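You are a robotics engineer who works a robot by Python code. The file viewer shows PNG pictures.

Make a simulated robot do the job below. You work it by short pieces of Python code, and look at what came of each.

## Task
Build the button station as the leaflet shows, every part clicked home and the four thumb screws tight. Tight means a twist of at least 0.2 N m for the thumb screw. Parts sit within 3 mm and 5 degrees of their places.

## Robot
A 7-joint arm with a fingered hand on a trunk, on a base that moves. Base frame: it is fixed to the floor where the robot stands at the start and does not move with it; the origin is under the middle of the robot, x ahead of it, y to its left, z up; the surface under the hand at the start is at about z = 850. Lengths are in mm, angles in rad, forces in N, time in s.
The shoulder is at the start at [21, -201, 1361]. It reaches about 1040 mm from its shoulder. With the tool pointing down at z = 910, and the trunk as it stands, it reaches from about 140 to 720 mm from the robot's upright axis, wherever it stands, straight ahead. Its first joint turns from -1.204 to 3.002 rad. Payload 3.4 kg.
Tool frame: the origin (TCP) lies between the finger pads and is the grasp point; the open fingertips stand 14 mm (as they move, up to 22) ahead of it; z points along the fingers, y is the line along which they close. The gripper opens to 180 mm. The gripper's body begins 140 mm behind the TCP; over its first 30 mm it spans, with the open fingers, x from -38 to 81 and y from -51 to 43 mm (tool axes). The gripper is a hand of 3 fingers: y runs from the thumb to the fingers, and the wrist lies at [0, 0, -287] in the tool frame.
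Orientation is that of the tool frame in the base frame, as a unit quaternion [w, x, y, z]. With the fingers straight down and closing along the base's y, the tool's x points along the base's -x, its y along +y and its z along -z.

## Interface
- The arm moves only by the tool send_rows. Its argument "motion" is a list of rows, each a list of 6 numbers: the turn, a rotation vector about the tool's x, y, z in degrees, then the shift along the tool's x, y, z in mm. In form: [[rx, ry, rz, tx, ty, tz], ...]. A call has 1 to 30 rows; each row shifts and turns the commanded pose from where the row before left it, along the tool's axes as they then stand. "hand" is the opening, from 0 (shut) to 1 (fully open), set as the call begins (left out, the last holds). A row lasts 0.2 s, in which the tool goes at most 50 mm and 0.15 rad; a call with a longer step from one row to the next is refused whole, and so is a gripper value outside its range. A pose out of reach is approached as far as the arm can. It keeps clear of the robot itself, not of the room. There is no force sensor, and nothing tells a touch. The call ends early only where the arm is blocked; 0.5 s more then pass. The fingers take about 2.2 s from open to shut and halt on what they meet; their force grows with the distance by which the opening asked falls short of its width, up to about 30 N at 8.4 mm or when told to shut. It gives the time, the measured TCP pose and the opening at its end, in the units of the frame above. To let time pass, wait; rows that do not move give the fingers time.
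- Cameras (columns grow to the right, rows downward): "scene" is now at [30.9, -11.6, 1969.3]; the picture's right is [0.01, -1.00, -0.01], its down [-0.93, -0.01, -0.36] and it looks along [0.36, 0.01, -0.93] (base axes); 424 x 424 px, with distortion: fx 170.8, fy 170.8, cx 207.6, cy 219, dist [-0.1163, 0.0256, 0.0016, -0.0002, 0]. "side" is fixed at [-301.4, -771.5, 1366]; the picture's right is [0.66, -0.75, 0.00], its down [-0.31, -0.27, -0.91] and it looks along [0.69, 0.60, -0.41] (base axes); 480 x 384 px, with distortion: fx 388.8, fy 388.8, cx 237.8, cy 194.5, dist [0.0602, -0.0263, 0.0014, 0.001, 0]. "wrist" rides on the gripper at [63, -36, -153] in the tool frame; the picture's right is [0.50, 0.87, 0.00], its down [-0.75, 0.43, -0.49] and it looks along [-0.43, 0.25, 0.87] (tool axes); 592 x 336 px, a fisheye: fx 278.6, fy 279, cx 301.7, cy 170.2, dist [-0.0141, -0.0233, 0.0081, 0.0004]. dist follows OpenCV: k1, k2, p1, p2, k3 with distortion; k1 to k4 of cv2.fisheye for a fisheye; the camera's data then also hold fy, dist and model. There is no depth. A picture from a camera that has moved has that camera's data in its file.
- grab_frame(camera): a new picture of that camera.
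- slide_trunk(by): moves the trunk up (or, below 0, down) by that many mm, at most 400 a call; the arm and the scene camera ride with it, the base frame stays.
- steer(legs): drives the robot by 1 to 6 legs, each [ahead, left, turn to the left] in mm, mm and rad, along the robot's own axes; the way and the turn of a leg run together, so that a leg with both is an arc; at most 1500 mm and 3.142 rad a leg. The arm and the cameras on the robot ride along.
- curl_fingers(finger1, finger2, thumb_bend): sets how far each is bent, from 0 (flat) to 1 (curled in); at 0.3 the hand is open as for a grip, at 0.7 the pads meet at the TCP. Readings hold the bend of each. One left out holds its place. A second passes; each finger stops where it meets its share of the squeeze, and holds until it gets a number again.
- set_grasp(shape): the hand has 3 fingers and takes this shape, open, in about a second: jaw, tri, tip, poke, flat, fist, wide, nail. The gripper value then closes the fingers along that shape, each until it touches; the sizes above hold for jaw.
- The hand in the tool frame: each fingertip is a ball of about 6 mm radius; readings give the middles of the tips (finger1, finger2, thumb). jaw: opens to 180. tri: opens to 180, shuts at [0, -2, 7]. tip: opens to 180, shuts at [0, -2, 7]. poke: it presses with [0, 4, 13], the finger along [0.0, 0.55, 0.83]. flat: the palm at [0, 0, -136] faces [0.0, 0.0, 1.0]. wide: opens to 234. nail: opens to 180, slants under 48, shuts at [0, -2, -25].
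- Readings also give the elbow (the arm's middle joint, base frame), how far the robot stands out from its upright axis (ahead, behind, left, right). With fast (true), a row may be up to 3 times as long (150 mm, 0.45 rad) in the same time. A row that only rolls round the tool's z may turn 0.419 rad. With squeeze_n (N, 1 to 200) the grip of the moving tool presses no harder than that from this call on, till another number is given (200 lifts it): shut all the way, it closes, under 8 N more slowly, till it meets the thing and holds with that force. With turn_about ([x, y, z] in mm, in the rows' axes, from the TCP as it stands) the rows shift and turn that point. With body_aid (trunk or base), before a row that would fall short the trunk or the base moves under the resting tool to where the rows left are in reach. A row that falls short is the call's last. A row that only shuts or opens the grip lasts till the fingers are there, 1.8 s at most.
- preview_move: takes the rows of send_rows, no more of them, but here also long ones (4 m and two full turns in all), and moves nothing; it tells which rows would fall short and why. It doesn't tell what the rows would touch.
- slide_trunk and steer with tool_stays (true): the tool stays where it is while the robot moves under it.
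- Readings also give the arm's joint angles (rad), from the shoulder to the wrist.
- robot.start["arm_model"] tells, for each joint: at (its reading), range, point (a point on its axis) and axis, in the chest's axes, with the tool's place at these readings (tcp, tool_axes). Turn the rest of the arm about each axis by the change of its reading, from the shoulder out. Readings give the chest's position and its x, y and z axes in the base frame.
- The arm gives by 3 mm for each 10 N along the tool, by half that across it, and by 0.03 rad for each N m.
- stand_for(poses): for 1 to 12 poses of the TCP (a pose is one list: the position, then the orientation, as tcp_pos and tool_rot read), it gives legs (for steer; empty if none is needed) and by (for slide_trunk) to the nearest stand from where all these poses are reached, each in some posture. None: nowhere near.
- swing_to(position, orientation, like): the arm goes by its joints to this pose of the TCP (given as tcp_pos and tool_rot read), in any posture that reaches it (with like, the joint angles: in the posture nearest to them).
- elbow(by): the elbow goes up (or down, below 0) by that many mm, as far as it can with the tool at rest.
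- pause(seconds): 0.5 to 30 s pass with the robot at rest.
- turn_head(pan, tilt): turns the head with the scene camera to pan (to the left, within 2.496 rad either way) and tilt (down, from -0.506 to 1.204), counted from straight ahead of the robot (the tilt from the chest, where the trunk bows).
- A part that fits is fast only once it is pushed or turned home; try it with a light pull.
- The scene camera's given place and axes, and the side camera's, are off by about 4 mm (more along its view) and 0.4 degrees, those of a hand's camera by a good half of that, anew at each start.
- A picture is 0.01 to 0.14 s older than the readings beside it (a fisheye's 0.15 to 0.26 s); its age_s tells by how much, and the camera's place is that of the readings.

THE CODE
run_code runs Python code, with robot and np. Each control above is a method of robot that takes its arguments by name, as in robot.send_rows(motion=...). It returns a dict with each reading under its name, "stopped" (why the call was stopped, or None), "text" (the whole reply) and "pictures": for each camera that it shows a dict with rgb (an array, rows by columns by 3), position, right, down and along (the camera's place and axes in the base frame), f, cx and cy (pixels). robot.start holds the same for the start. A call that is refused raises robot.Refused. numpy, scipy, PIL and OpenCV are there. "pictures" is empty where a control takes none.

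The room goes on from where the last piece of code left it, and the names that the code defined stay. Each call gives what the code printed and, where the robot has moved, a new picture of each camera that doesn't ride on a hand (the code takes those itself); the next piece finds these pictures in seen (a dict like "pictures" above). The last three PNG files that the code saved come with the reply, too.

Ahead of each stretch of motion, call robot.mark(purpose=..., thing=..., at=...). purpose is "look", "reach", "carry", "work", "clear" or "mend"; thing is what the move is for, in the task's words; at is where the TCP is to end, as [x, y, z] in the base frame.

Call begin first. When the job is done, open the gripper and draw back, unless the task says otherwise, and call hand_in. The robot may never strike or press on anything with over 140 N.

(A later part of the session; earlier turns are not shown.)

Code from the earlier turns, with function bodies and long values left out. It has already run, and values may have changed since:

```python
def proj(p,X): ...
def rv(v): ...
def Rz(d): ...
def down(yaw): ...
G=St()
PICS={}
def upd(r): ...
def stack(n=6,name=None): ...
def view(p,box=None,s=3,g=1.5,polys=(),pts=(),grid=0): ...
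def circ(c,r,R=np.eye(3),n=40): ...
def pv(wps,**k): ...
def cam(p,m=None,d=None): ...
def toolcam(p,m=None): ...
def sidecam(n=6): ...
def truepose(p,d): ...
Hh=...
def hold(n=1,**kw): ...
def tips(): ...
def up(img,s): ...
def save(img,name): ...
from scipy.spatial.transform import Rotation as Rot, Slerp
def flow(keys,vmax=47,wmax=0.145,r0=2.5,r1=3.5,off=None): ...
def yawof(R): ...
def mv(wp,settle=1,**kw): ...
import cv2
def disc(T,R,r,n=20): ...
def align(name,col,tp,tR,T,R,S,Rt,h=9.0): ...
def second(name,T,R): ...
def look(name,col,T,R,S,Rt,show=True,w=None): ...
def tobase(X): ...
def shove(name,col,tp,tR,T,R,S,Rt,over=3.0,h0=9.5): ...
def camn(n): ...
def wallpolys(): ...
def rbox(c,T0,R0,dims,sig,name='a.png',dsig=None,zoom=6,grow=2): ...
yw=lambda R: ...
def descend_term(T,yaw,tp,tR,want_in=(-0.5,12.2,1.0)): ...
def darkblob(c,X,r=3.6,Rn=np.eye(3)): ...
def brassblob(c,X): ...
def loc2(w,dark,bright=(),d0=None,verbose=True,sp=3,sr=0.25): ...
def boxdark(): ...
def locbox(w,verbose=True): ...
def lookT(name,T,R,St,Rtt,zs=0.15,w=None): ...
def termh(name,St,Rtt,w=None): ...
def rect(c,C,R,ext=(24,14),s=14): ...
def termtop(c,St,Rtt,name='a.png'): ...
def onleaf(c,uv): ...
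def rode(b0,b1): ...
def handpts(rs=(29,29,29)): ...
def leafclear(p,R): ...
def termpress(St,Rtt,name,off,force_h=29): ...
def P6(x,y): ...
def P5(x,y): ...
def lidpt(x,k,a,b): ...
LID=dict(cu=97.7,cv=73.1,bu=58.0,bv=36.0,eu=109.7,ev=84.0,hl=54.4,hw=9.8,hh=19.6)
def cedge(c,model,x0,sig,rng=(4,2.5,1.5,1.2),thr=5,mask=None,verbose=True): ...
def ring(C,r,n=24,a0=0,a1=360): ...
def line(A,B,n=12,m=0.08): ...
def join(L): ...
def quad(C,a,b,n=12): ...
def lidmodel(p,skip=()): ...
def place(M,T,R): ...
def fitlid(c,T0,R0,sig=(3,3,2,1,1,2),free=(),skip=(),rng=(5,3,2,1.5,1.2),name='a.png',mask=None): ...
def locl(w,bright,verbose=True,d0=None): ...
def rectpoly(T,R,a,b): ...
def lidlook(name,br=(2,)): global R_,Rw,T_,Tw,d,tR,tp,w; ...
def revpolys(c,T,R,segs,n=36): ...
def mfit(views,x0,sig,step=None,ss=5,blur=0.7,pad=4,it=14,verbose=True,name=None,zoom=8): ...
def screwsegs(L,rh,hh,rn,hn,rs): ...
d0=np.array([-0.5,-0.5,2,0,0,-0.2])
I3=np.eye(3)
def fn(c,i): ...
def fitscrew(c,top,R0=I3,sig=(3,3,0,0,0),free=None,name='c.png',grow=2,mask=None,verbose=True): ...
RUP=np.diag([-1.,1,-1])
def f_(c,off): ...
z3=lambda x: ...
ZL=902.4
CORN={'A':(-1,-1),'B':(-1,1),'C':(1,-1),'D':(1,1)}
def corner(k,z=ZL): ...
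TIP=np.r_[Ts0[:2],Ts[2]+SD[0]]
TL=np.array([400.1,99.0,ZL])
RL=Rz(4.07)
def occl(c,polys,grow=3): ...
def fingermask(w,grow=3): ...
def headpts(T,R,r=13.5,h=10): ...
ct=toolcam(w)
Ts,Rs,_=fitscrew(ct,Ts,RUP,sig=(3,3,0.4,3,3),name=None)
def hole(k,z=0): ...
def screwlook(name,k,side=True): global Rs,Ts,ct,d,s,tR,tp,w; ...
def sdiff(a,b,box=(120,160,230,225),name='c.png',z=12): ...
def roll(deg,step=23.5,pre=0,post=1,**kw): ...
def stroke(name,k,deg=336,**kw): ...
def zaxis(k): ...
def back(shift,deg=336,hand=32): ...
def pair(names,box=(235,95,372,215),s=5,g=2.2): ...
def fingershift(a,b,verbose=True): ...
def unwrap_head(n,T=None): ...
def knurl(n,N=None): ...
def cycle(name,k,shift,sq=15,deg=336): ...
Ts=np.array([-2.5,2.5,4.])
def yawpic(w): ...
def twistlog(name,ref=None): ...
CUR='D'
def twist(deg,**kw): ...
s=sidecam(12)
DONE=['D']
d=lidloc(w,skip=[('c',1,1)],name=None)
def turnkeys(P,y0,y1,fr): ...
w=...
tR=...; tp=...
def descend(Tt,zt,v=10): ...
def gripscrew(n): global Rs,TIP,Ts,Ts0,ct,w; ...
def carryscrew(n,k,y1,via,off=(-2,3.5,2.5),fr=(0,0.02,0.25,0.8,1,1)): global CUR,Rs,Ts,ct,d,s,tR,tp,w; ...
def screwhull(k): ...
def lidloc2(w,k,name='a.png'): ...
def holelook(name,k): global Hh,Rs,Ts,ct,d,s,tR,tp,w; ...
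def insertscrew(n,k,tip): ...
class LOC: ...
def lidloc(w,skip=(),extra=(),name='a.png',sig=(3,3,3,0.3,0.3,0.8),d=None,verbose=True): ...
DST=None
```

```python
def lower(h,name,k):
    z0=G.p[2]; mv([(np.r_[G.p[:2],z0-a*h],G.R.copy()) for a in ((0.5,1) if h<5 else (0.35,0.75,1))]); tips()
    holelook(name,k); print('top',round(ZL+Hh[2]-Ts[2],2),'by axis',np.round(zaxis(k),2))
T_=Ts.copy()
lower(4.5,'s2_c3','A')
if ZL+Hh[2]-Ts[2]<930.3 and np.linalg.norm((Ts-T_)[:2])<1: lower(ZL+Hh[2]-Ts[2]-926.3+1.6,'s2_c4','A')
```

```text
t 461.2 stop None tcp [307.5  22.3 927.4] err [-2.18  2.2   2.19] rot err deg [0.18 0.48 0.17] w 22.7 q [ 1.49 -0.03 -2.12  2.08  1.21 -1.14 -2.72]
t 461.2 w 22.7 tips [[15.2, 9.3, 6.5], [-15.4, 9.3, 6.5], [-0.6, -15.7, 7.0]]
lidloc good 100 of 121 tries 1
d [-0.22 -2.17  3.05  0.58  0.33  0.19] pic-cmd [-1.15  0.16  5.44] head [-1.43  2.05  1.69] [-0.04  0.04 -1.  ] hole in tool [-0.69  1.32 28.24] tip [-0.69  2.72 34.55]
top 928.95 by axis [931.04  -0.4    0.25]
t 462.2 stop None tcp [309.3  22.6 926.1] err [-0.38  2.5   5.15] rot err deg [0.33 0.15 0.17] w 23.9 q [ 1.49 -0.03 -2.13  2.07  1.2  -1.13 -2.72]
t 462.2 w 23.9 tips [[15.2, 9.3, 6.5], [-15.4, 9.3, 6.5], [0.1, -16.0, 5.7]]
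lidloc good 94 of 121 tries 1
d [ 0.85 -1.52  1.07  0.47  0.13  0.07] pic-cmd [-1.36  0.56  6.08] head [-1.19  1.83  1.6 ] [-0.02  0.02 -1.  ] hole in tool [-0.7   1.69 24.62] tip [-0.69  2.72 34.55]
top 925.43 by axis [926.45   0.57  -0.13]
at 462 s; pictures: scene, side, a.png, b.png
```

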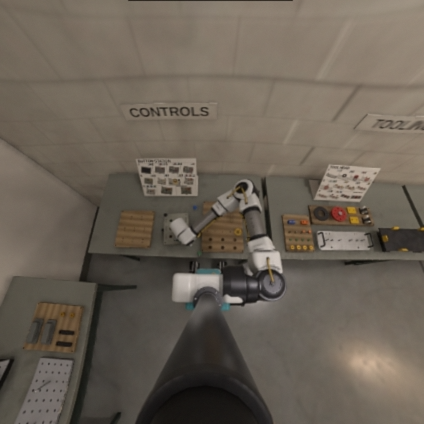

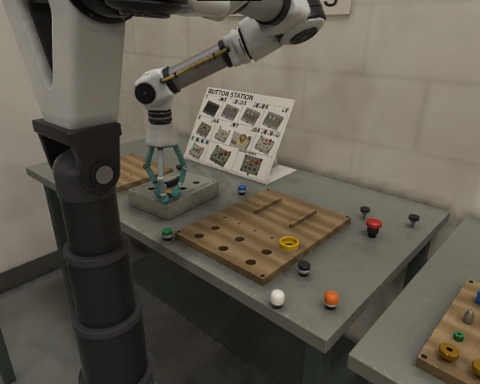

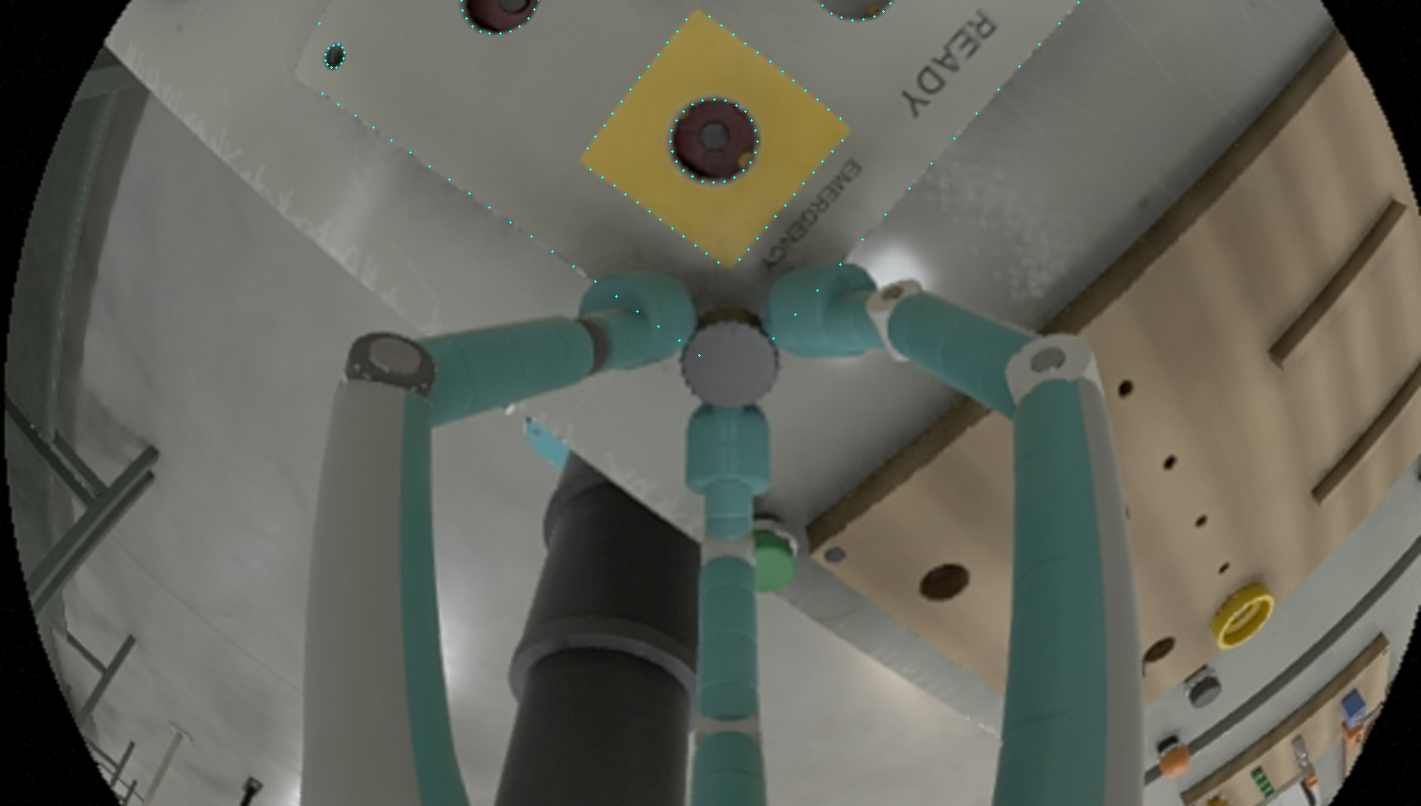

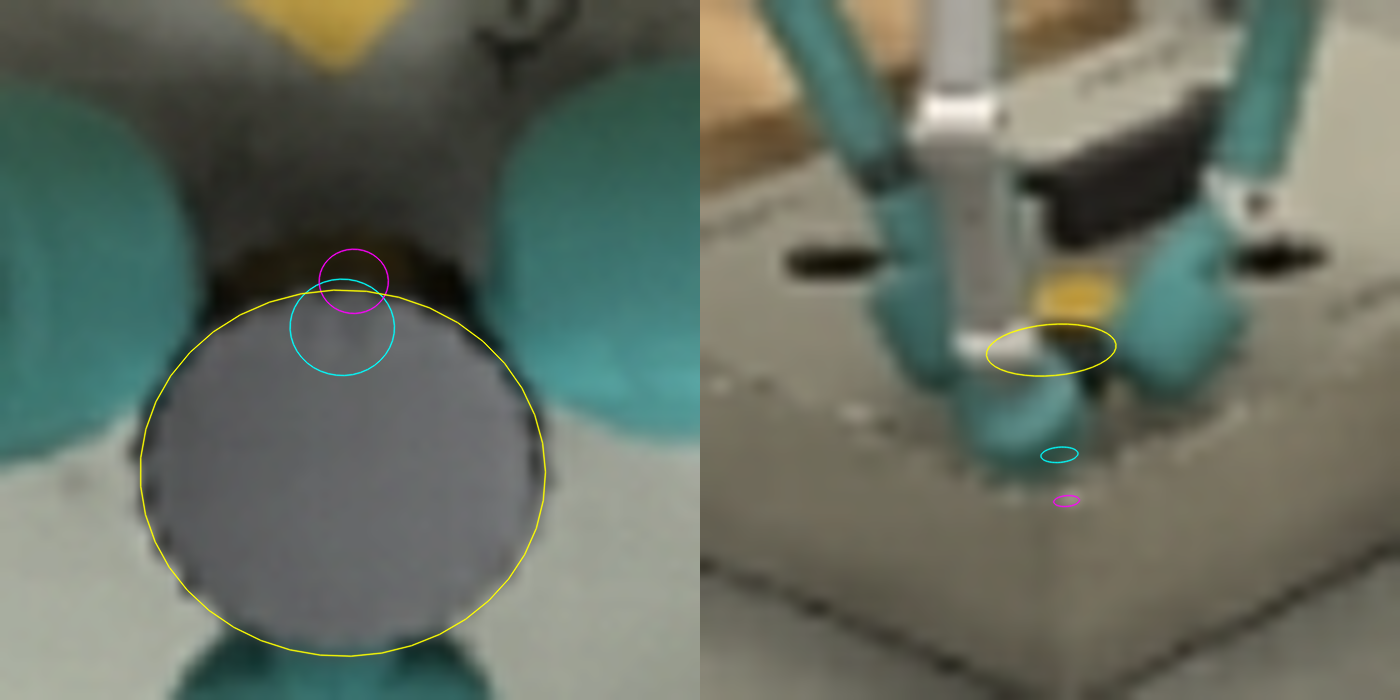

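```python
def yerr(w): return round((yawof(w['R'])-yawof(G.R)+180)%360-180,2)
def tipang():
    T=np.array(G.r['fingertips']); A=np.degrees(np.arctan2(T[:,1],T[:,0]))-[30,150,-90]; return ((A+180)%360-180).round(0)
def stroke(name,k,deg=None,dz=0,**kw):
    global w,ct,Ts,Rs,d,tp,tR,Hh
    if deg is None: deg=np.degrees(2.95-G.r['joint angles'][6])
    stack(4,name+'_g')
    n=int(np.ceil(abs(deg)/23.5))+1; wgt=np.ones(n); wgt[0]=wgt[-1]=0.5; a=deg*wgt/wgt.sum()
    r=robot.send_rows(motion=([[0,0,0,0,0,dz]] if dz else [])+[[0,0,float(x),0,0,0] for x in a]+[[0]*6],**kw); upd(r)
    if r['stopped']: print('STOPPED',r['text'])
    G.p=G.p+G.R@np.array([0,0,dz]); G.R=G.R@Rz(deg)
    w=stack(6,name); ct=toolcam(w)
    Ts,Rs,_=fitscrew(ct,np.array([-1,1.8,1.]),RUP,sig=(3,3,0,0,0),name=None,verbose=False)
    LOC.rot[2]=1.5; d=lidloc2(w,k); tp,tR=truepose(w,d); Hh=tR.T@(hole(k)-tp)
    kn=[(knurl(name,N)[0]-knurl(name+'_g',N)[0]+180/N)%(360/N)-180/N for N in (23,24)]
    fs=fingershift(name+'_g',name,False)[:,1]
    print(name,'turned',round(deg),'q7',r['joint angles'][6],'yaw err',yerr(w),'tips',tipang(),'knurl',np.round(kn,1),'finger drag',fs.round(1),'hole',Hh.round(1),'top,ztool,cross',np.round(zaxis(k),2),'pic-cmd',(tp-G.p).round(1))
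    save(pair([name+'_g',name]),'b.png')
    return yerr(w),fs,deg
robot.mark(purpose='work',thing='thumb screw',at=[round(float(a)) for a in corner('A',924)])
TOT=stroke('s2_t1','A',dz=1.2,squeeze_n=9)[2]
```

```text
lidloc good 120 of 158 tries 1
s2_t1 turned 325 q7 2.56 yaw err 0.51 tips [ 1. -1.  2.] knurl [-1.8  7.2] finger drag [-0.1  0.   0.3] hole [-0.9  1.4 23. ] top,ztool,cross [924.35   1.1   -0.17] pic-cmd [-2.2  0.4  5.7]
at 466 s; pictures: scene, side, a.png, b.png
```

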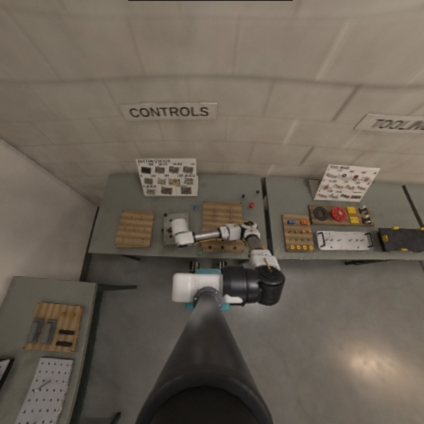

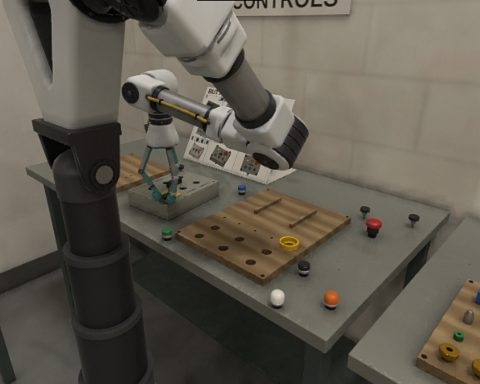

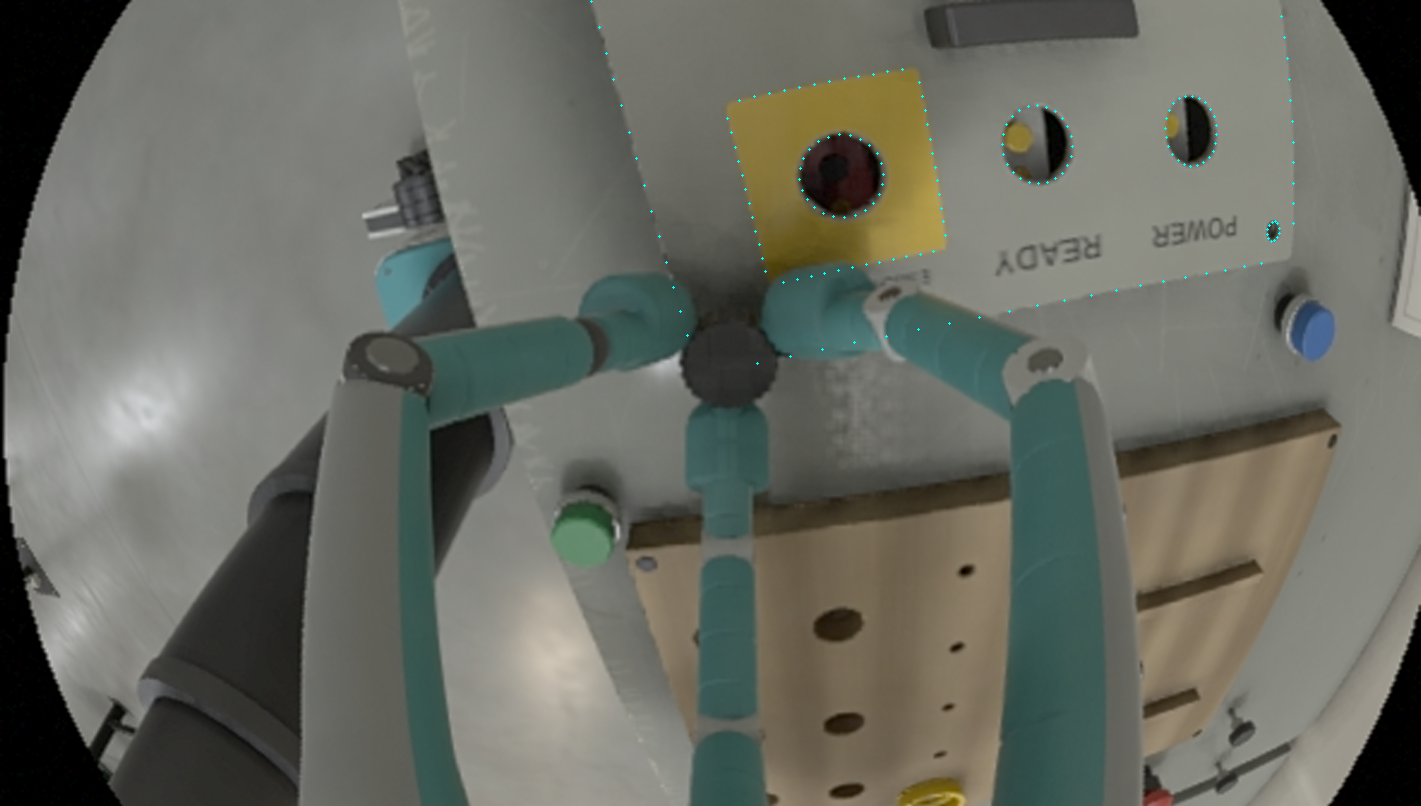

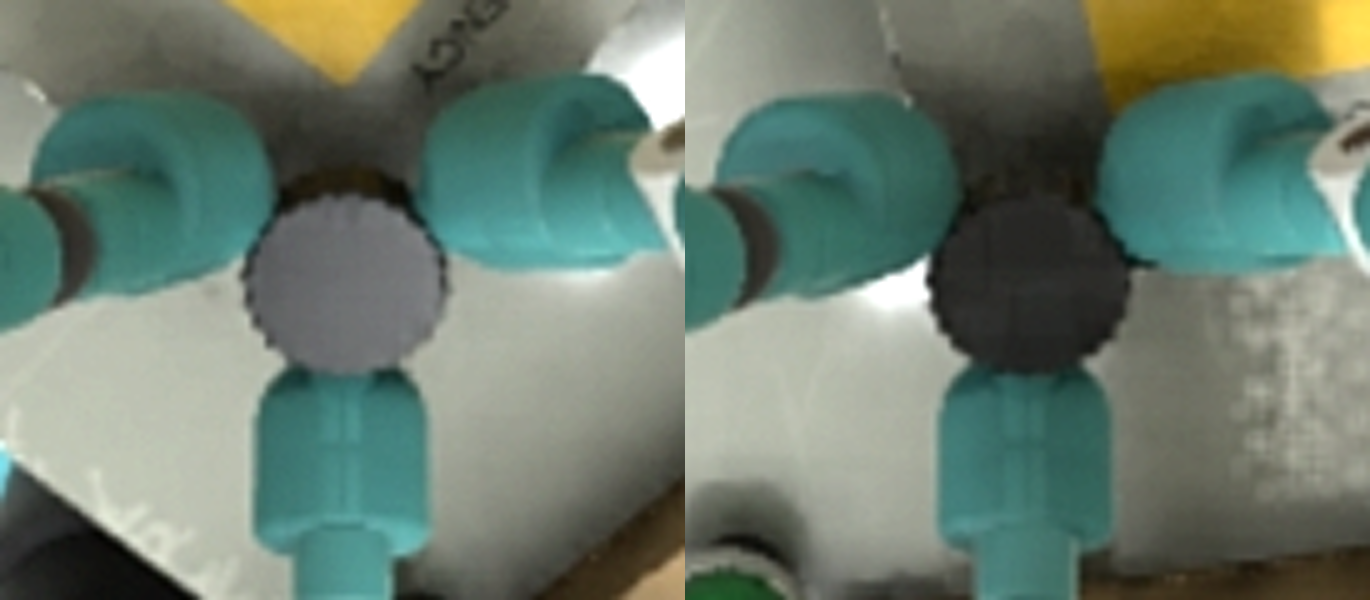

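```python
print(G.r['elbow'],G.r['joint angles'],G.r["joints allow a turn about the tool's z of"])
for r in G.log[-8:]: print(r['time_s'],r['elbow'],r['joint angles'])
print(robot.preview_move(motion=[[0,0,-160,0,0,0],[0,0,-160,0,0,0]])['text'])
s=sidecam(6); save(view(s,s=2.5),'a.png')
```

```text
[304.5, -339.5, 1149.0] [0.782, 0.112, -1.578, 2.028, 0.812, -1.805, 2.56] [0.698, -6.109]
451.3 [206.9, -673.0, 1394.2] [1.529, 1.161, -2.157, 1.988, 1.271, -1.018, -1.534]
452.8 [217.9, -665.0, 1384.7] [1.482, 1.129, -2.161, 1.941, 1.251, -0.972, -1.529]
454.0 [217.9, -665.0, 1384.7] [1.48, 1.129, -2.161, 1.941, 1.251, -0.972, -1.529]
459.0 [415.9, -295.2, 1386.9] [1.52, -0.017, -2.096, 2.105, 1.241, -1.152, -2.724]
460.4 [416.0, -292.0, 1378.3] [1.497, -0.028, -2.117, 2.08, 1.218, -1.141, -2.724]
461.2 [417.3, -292.8, 1376.5] [1.491, -0.028, -2.124, 2.075, 1.21, -1.136, -2.724]
462.2 [413.7, -292.1, 1370.5] [1.485, -0.028, -2.129, 2.072, 1.201, -1.134, -2.723]
466.0 [304.5, -339.5, 1149.0] [0.782, 0.112, -1.578, 2.028, 0.812, -1.805, 2.56]
every row is in reach
fingertips at the last pose, as now bent (base frame): [[324.0, 14.0, 915.0], [294.0, 10.0, 915.0], [306.0, 37.0, 915.0]]
at 466 s; pictures: scene, side, a.png
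```

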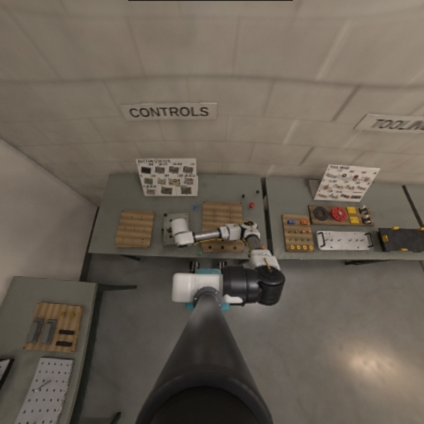

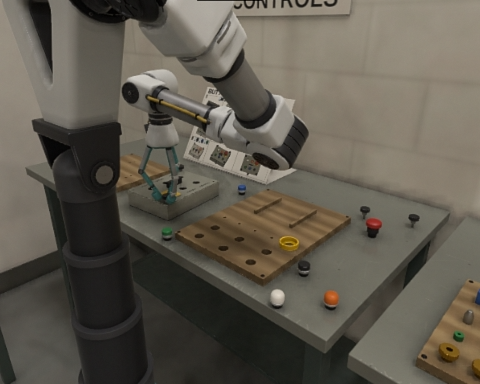

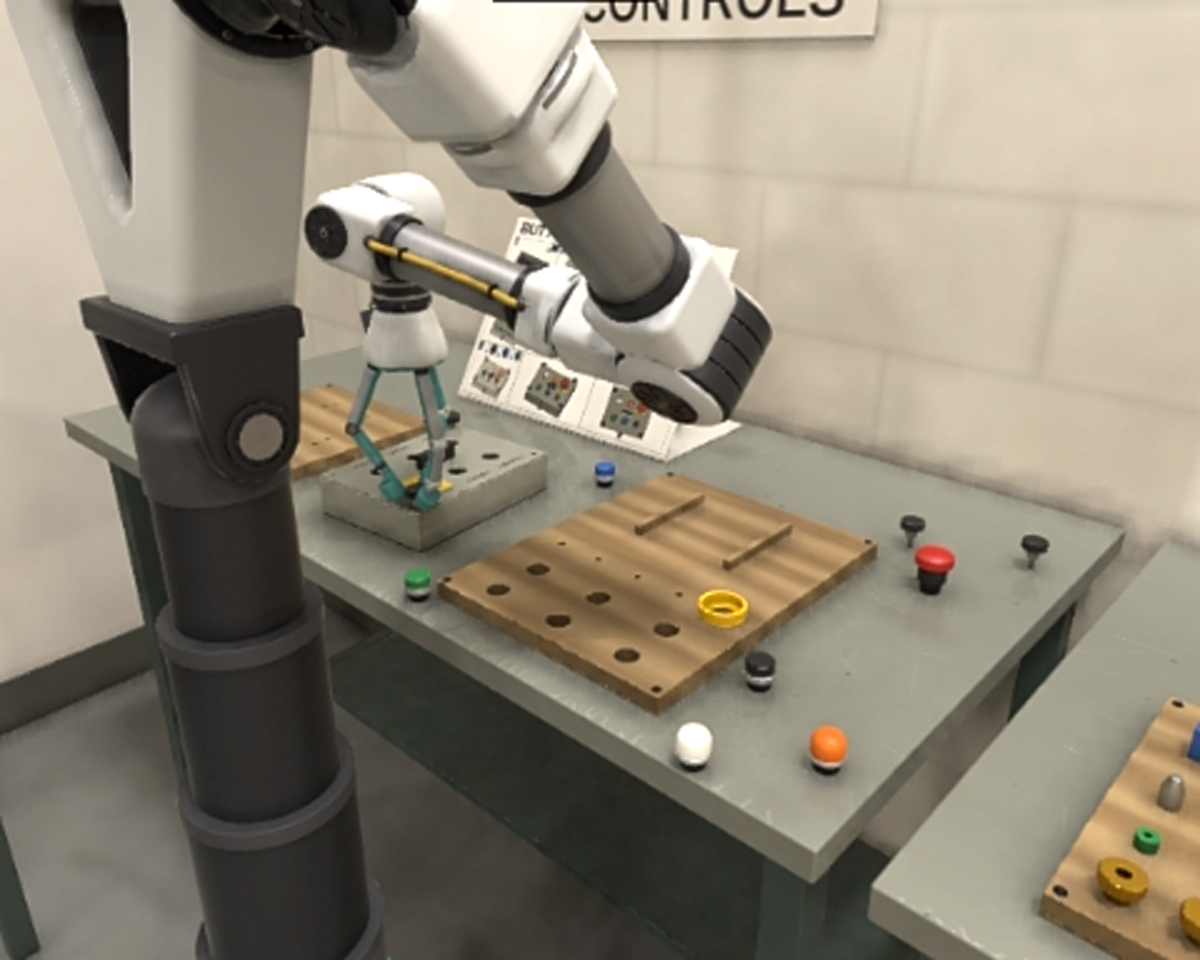

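```python
def cycle(name,k,sq=10,deg=292,fwd=None,dz=0.5):
    sh=np.r_[np.clip(0.6*(Hh[:2]-[-0.6,1.7]),-1.2,1.2),dz]
    back(sh,deg); print('elbow',G.r['elbow']); hold(1,hand=12/180,squeeze_n=sq)
    o=stroke(name,k,deg if fwd is None else fwd); print('elbow',G.r['elbow']); return o
o=cycle('s2_t2','A',dz=0); TOT+=o[2]
if np.abs(o[1]).max()<1.3:
    o=cycle('s2_t3','A'); TOT+=o[2]
print(TOT)
```

```text
t 470.4 stop None tcp [308.4  20.5 921.6] err [-1.05  0.39  1.85] rot err deg [-0.07  0.25  0.06] w 33.5 q [ 1.57 -0.09 -2.21  2.06  1.23 -1.01 -2.1 ]
elbow [413.1, -271.8, 1408.1]
lidloc good 119 of 158 tries 1
s2_t2 turned 292 q7 2.573 yaw err 0.09 tips [ 2. -1. -0.] knurl [-3.3  6.4] finger drag [0.1 0.3 0.2] hole [-0.8  0.5 20.6] top,ztool,cross [924.67  -1.67  -0.34] pic-cmd [-1.3 -0.1  3.2]
elbow [307.4, -340.5, 1151.7]
t 479.2 stop None tcp [308.2  20.2 921.5] err [-0.64 -0.33  2.25] rot err deg [0.04 0.23 0.17] w 32.7 q [ 1.57 -0.09 -2.22  2.06  1.24 -1.01 -2.1 ]
elbow [412.9, -268.3, 1409.6]
lidloc good 127 of 158 tries 1
s2_t3 turned 292 q7 2.574 yaw err 0.27 tips [-2. -1.  0.] knurl [-3.2  5.6] finger drag [-0.1  0.3 -0.6] hole [-0.7  1.2 20.3] top,ztool,cross [923.6   -0.85  -0.07] pic-cmd [-1.4 -0.1  3.5]
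elbow [306.8, -340.8, 1152.3]
909.038957177716
at 484 s; pictures: scene, side, a.png, b.png
```

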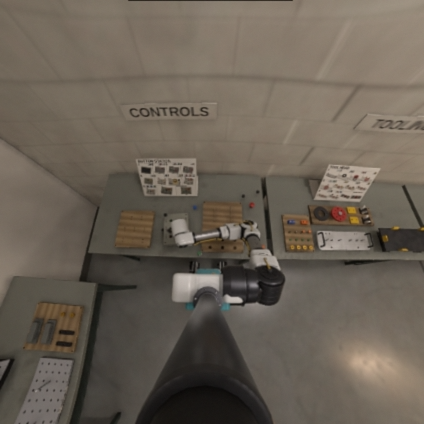

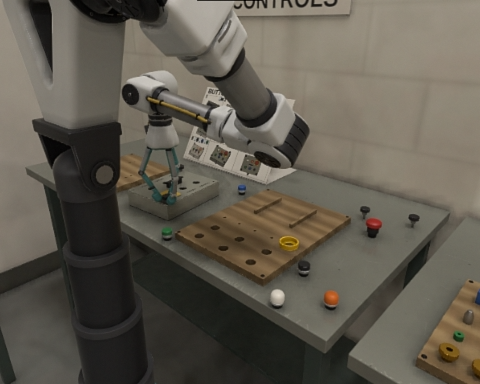

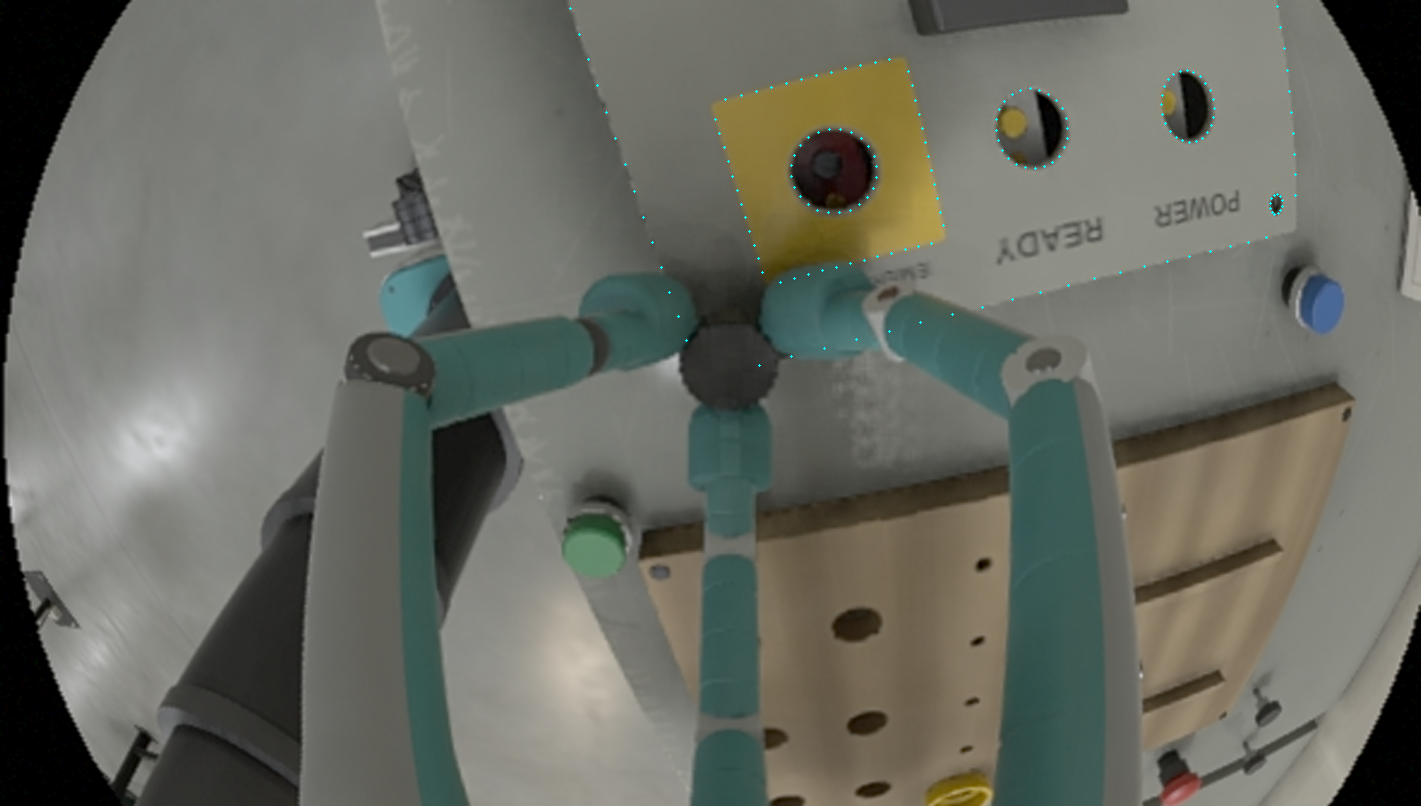

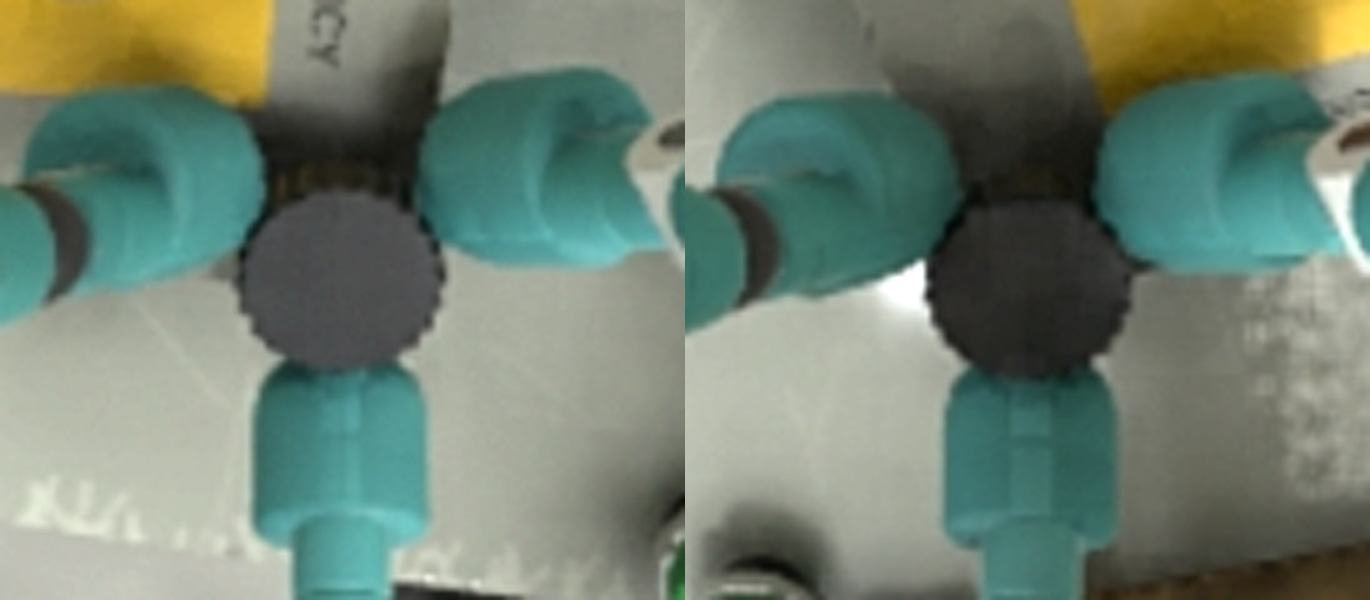

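```python
o=cycle('s2_t4','A',deg=333,fwd=292,dz=-2.0); TOT+=o[2]; print(TOT)
```

```text
t 488.9 stop None tcp [306.9  21.7 922.9] err [-1.66  1.02  1.65] rot err deg [-0.13  0.09  0.43] w 32.0 q [ 1.66 -0.15 -2.27  2.07  1.27 -0.91 -2.78]
elbow [410.5, -247.0, 1435.6]
lidloc good 130 of 186 tries 1
s2_t4 turned 292 q7 1.962 yaw err 0.22 tips [2. 2. 1.] knurl [-2.4  3.2] finger drag [-0.1 -0.6  0.3] hole [-0.5  1.5 22.2] top,ztool,cross [922.2    2.38   0.09] pic-cmd [-2.1 -1.   3.3]
elbow [346.6, -344.2, 1196.7]
1201.038957177716
at 494 s; pictures: scene, side, a.png, b.png
```

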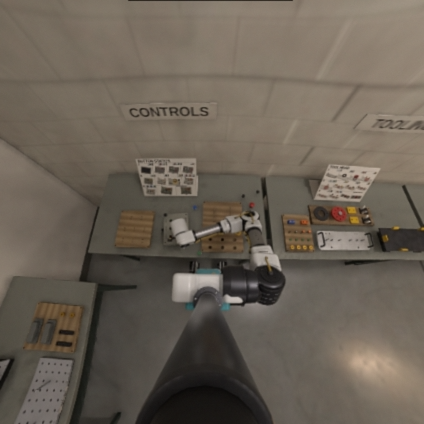

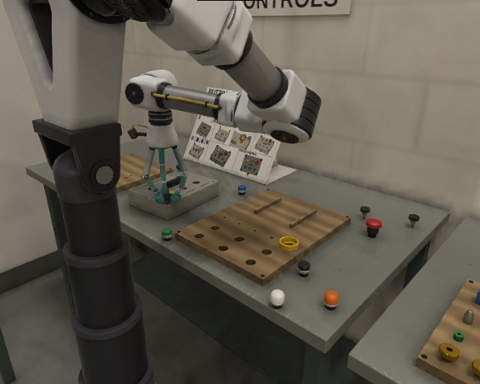

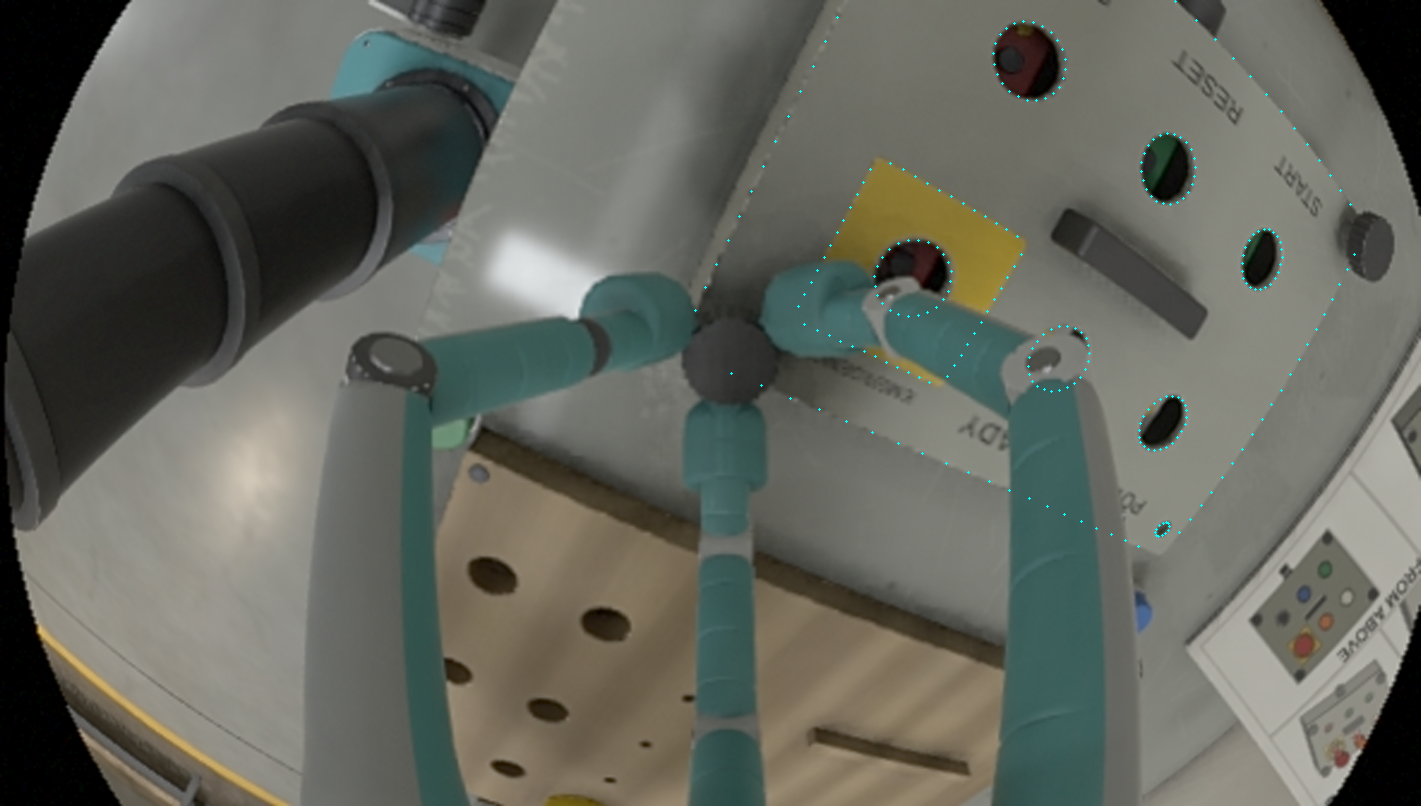

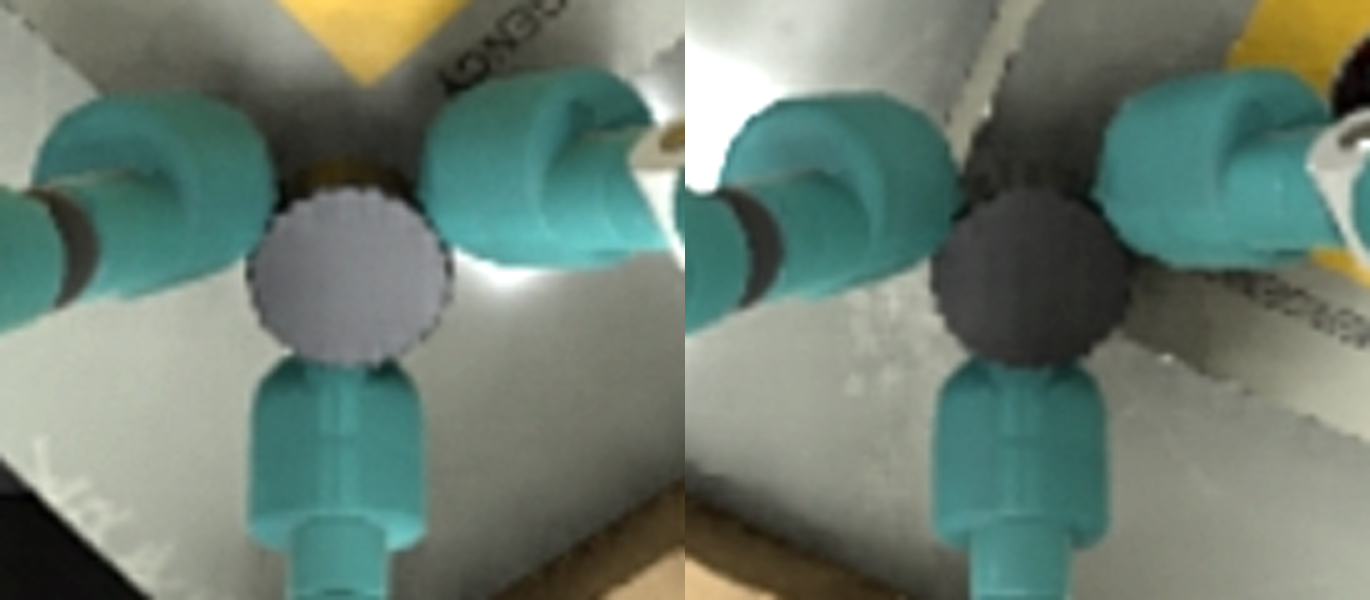

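```python
def seg(deg,name,ref):
    n=max(1,int(np.ceil(abs(deg)/(20 if deg>40 else 10)))); r=robot.send_rows(motion=[[0,0,deg/n,0,0,0]]*n+[[0]*6]); upd(r); G.R=G.R@Rz(deg)
    if r['stopped']: print('STOPPED',r['text'])
    w=stack(4,name); fs=fingershift(ref,name,False); e=yerr(w)
    print(name,'+%d'%deg,'t',r['time_s'],'q7',r['joint angles'][6],'yaw err',e,'tips',tipang(),'drag',fs[:,1].round(1),'rad',fs[:,0].round(1),'knurl',round(knurl(name,24)[0],1),round(knurl(name,23)[0],1),'err',(G.mp-G.p).round(1))
    return e,fs[:,1]
def finish(n,first,step=25,total=290):
    stack(4,n+'_f0'); print('start yaw err',yerr(PICS[n+'_f0']),'knurl',round(knurl(n+'_f0',24)[0],1)); done=0; i=0
    while done<total-1:
        a=min(first if i==0 else step,total-done); i+=1; e,fs=seg(a,f'{n}_f{i}',n+'_f0'); done+=a
        if fs[1:].mean()<-1.2 or e>0.65: print('loaded after',done); break
    save(pair([n+'_f0',f'{n}_f{i}']),'b.png'); return done,i
back([0,0,0.8],292); hold(1,hand=8/180,squeeze_n=26); tips()
done,i=finish('s2',80)
```

```text
t 498.1 stop None tcp [306.7  21.9 923. ] err [-1.86  1.22  2.55] rot err deg [0.11 0.02 0.43] w 32.7 q [ 1.67 -0.15 -2.28  2.07  1.26 -0.9  -2.77]
t 499.1 w 24.2 tips [[15.6, 8.5, 7.6], [-13.2, 6.7, 7.4], [-0.2, -15.0, 5.7]]
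start yaw err 0.18 knurl 6.0
s2_f1 +80 t 500.5 q7 -1.456 yaw err 0.22 tips [-2.  2.  0.] drag [ 0.1 -0.2 -0.3] rad [-0.3  0.2 -0.6] knurl -3.4 5.1 err [-1.2  0.9  1.4]
s2_f2 +25 t 501.6 q7 -1.042 yaw err 0.3 tips [-2.  2.  0.] drag [ 0.3 -0.1  0. ] rad [-0.3 -0.  -0.6] knurl -4.5 7.3 err [-0.8  0.6  1.4]
s2_f3 +25 t 502.7 q7 -0.635 yaw err 0.17 tips [-2.  2.  0.] drag [0.2 0.1 0.1] rad [-0.3 -0.  -0.6] knurl -4.8 -6.6 err [0.6 0.2 1.7]
s2_f4 +25 t 503.8 q7 -0.225 yaw err 0.28 tips [-1.  2.  0.] drag [ 0.3  0.1 -0.3] rad [-0.1 -0.3 -0.6] knurl -4.8 -7.7 err [ 0.6 -0.3  1.7]
s2_f5 +25 t 504.9 q7 0.187 yaw err 0.07 tips [2. 2. 0.] drag [0.2 0.7 0.2] rad [-0.3 -0.1 -0.2] knurl -3.6 6.8 err [0.2 0.3 1.2]
s2_f6 +25 t 506.2 q7 0.586 yaw err 0.27 tips [-1.  5.  0.] drag [ 0.1  0.5 -0. ] rad [-0.3 -0.2 -0.2] knurl -3.1 4.9 err [0.  0.2 1. ]
s2_f7 +25 t 507.5 q7 0.99 yaw err 0.09 tips [ 5. -2.  0.] drag [ 0.1  0.5 -0.4] rad [-0.6 -0.3 -0. ] knurl -2.6 2.8 err [-0.3 -0.5  0.7]
s2_f8 +25 t 508.6 q7 1.384 yaw err 0.34 tips [ 5. -2.  0.] drag [ 0.   0.2 -0.4] rad [-0.5 -0.1  0. ] knurl 3.9 1.1 err [-2.2 -0.6  1.1]
s2_f9 +25 t 509.8 q7 1.773 yaw err 0.15 tips [-3. -2.  0.] drag [-0.   0.1 -0.8] rad [-0.7 -0.3 -0.1] knurl -6.2 2.3 err [-2.4 -0.4  1.1]
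s2_f10 +10 t 510.5 q7 1.93 yaw err 0.43 tips [-2. -2.  0.] drag [ 0.   0.3 -0.8] rad [-0.7 -0.5  0.1] knurl -0.9 3.9 err [-2.6 -0.2  1.1]
at 511 s; pictures: scene, side, b.png
```

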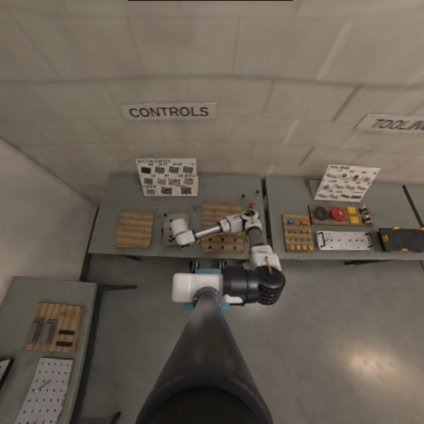

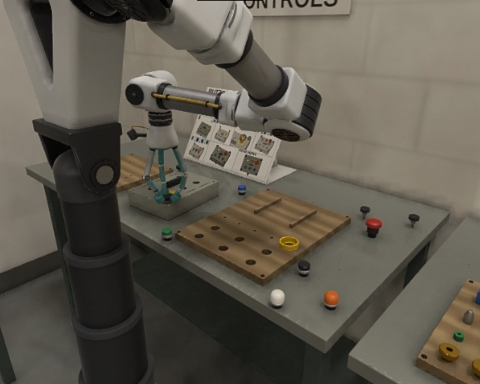

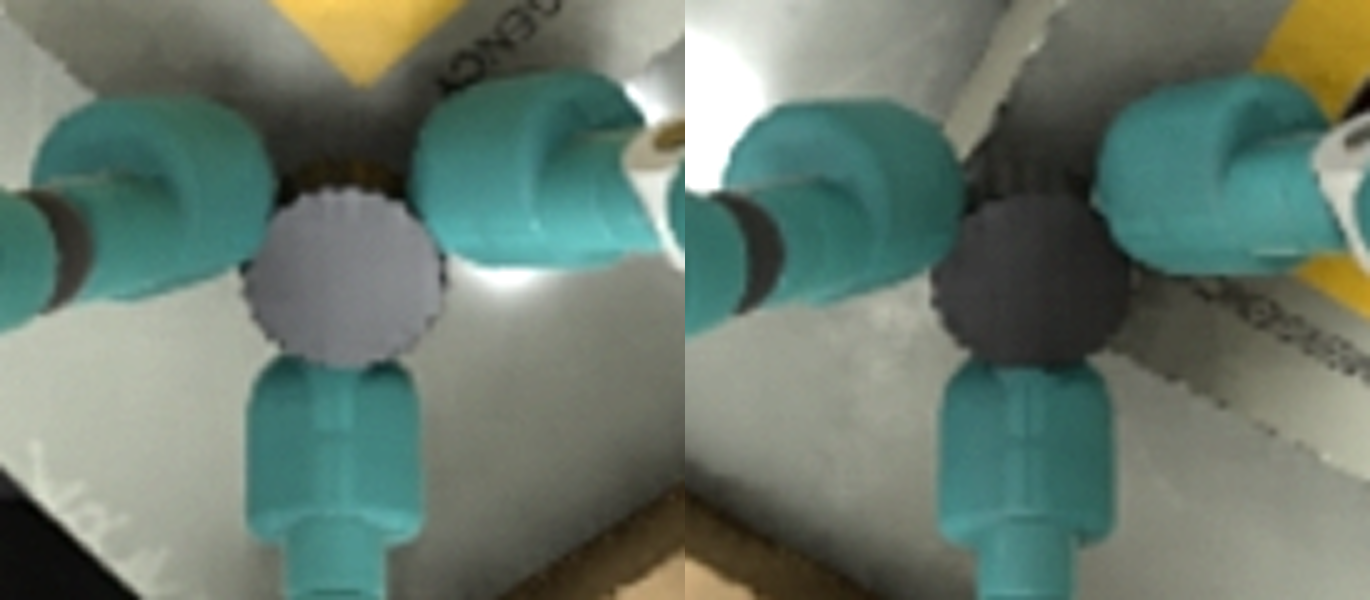

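```python
TOT+=290
for i in (11,12):
    e,fs=seg(27,f's2_f{i}','s2_f0'); TOT+=27
    if fs[1:].mean()<-1.2 or e>0.65: print('loaded'); break
print(TOT); save(pair(['s2_f0',f's2_f{i}']),'b.png')
w=PICS[f's2_f{i}']; ct=toolcam(w); Ts,Rs,_=fitscrew(ct,np.array([-1,1.8,1.]),RUP,sig=(3,3,0,0,0),name=None,verbose=False)
d=lidloc2(w,'A'); tp,tR=truepose(w,d); Hh=tR.T@(hole('A')-tp); print(Hh,zaxis('A'),d)
```

```text
s2_f11 +27 t 511.9 q7 2.339 yaw err 0.35 tips [ -7. -11.   0.] drag [ 0.1 -1.2 -2.9] rad [-1.   0.1 -0.4] knurl 1.8 -3.4 err [-2.8  0.2  1.4]
loaded
1518.038957177716
lidloc good 137 of 177 tries 1
[ 0.34  1.77 20.67] (np.float64(921.4503649917714), np.float64(1.6226246736945313), array(-0.06)) [ 0.14 -0.79  1.58  0.13  0.18  0.21]
at 512 s; pictures: scene, side, b.png, a.png
```

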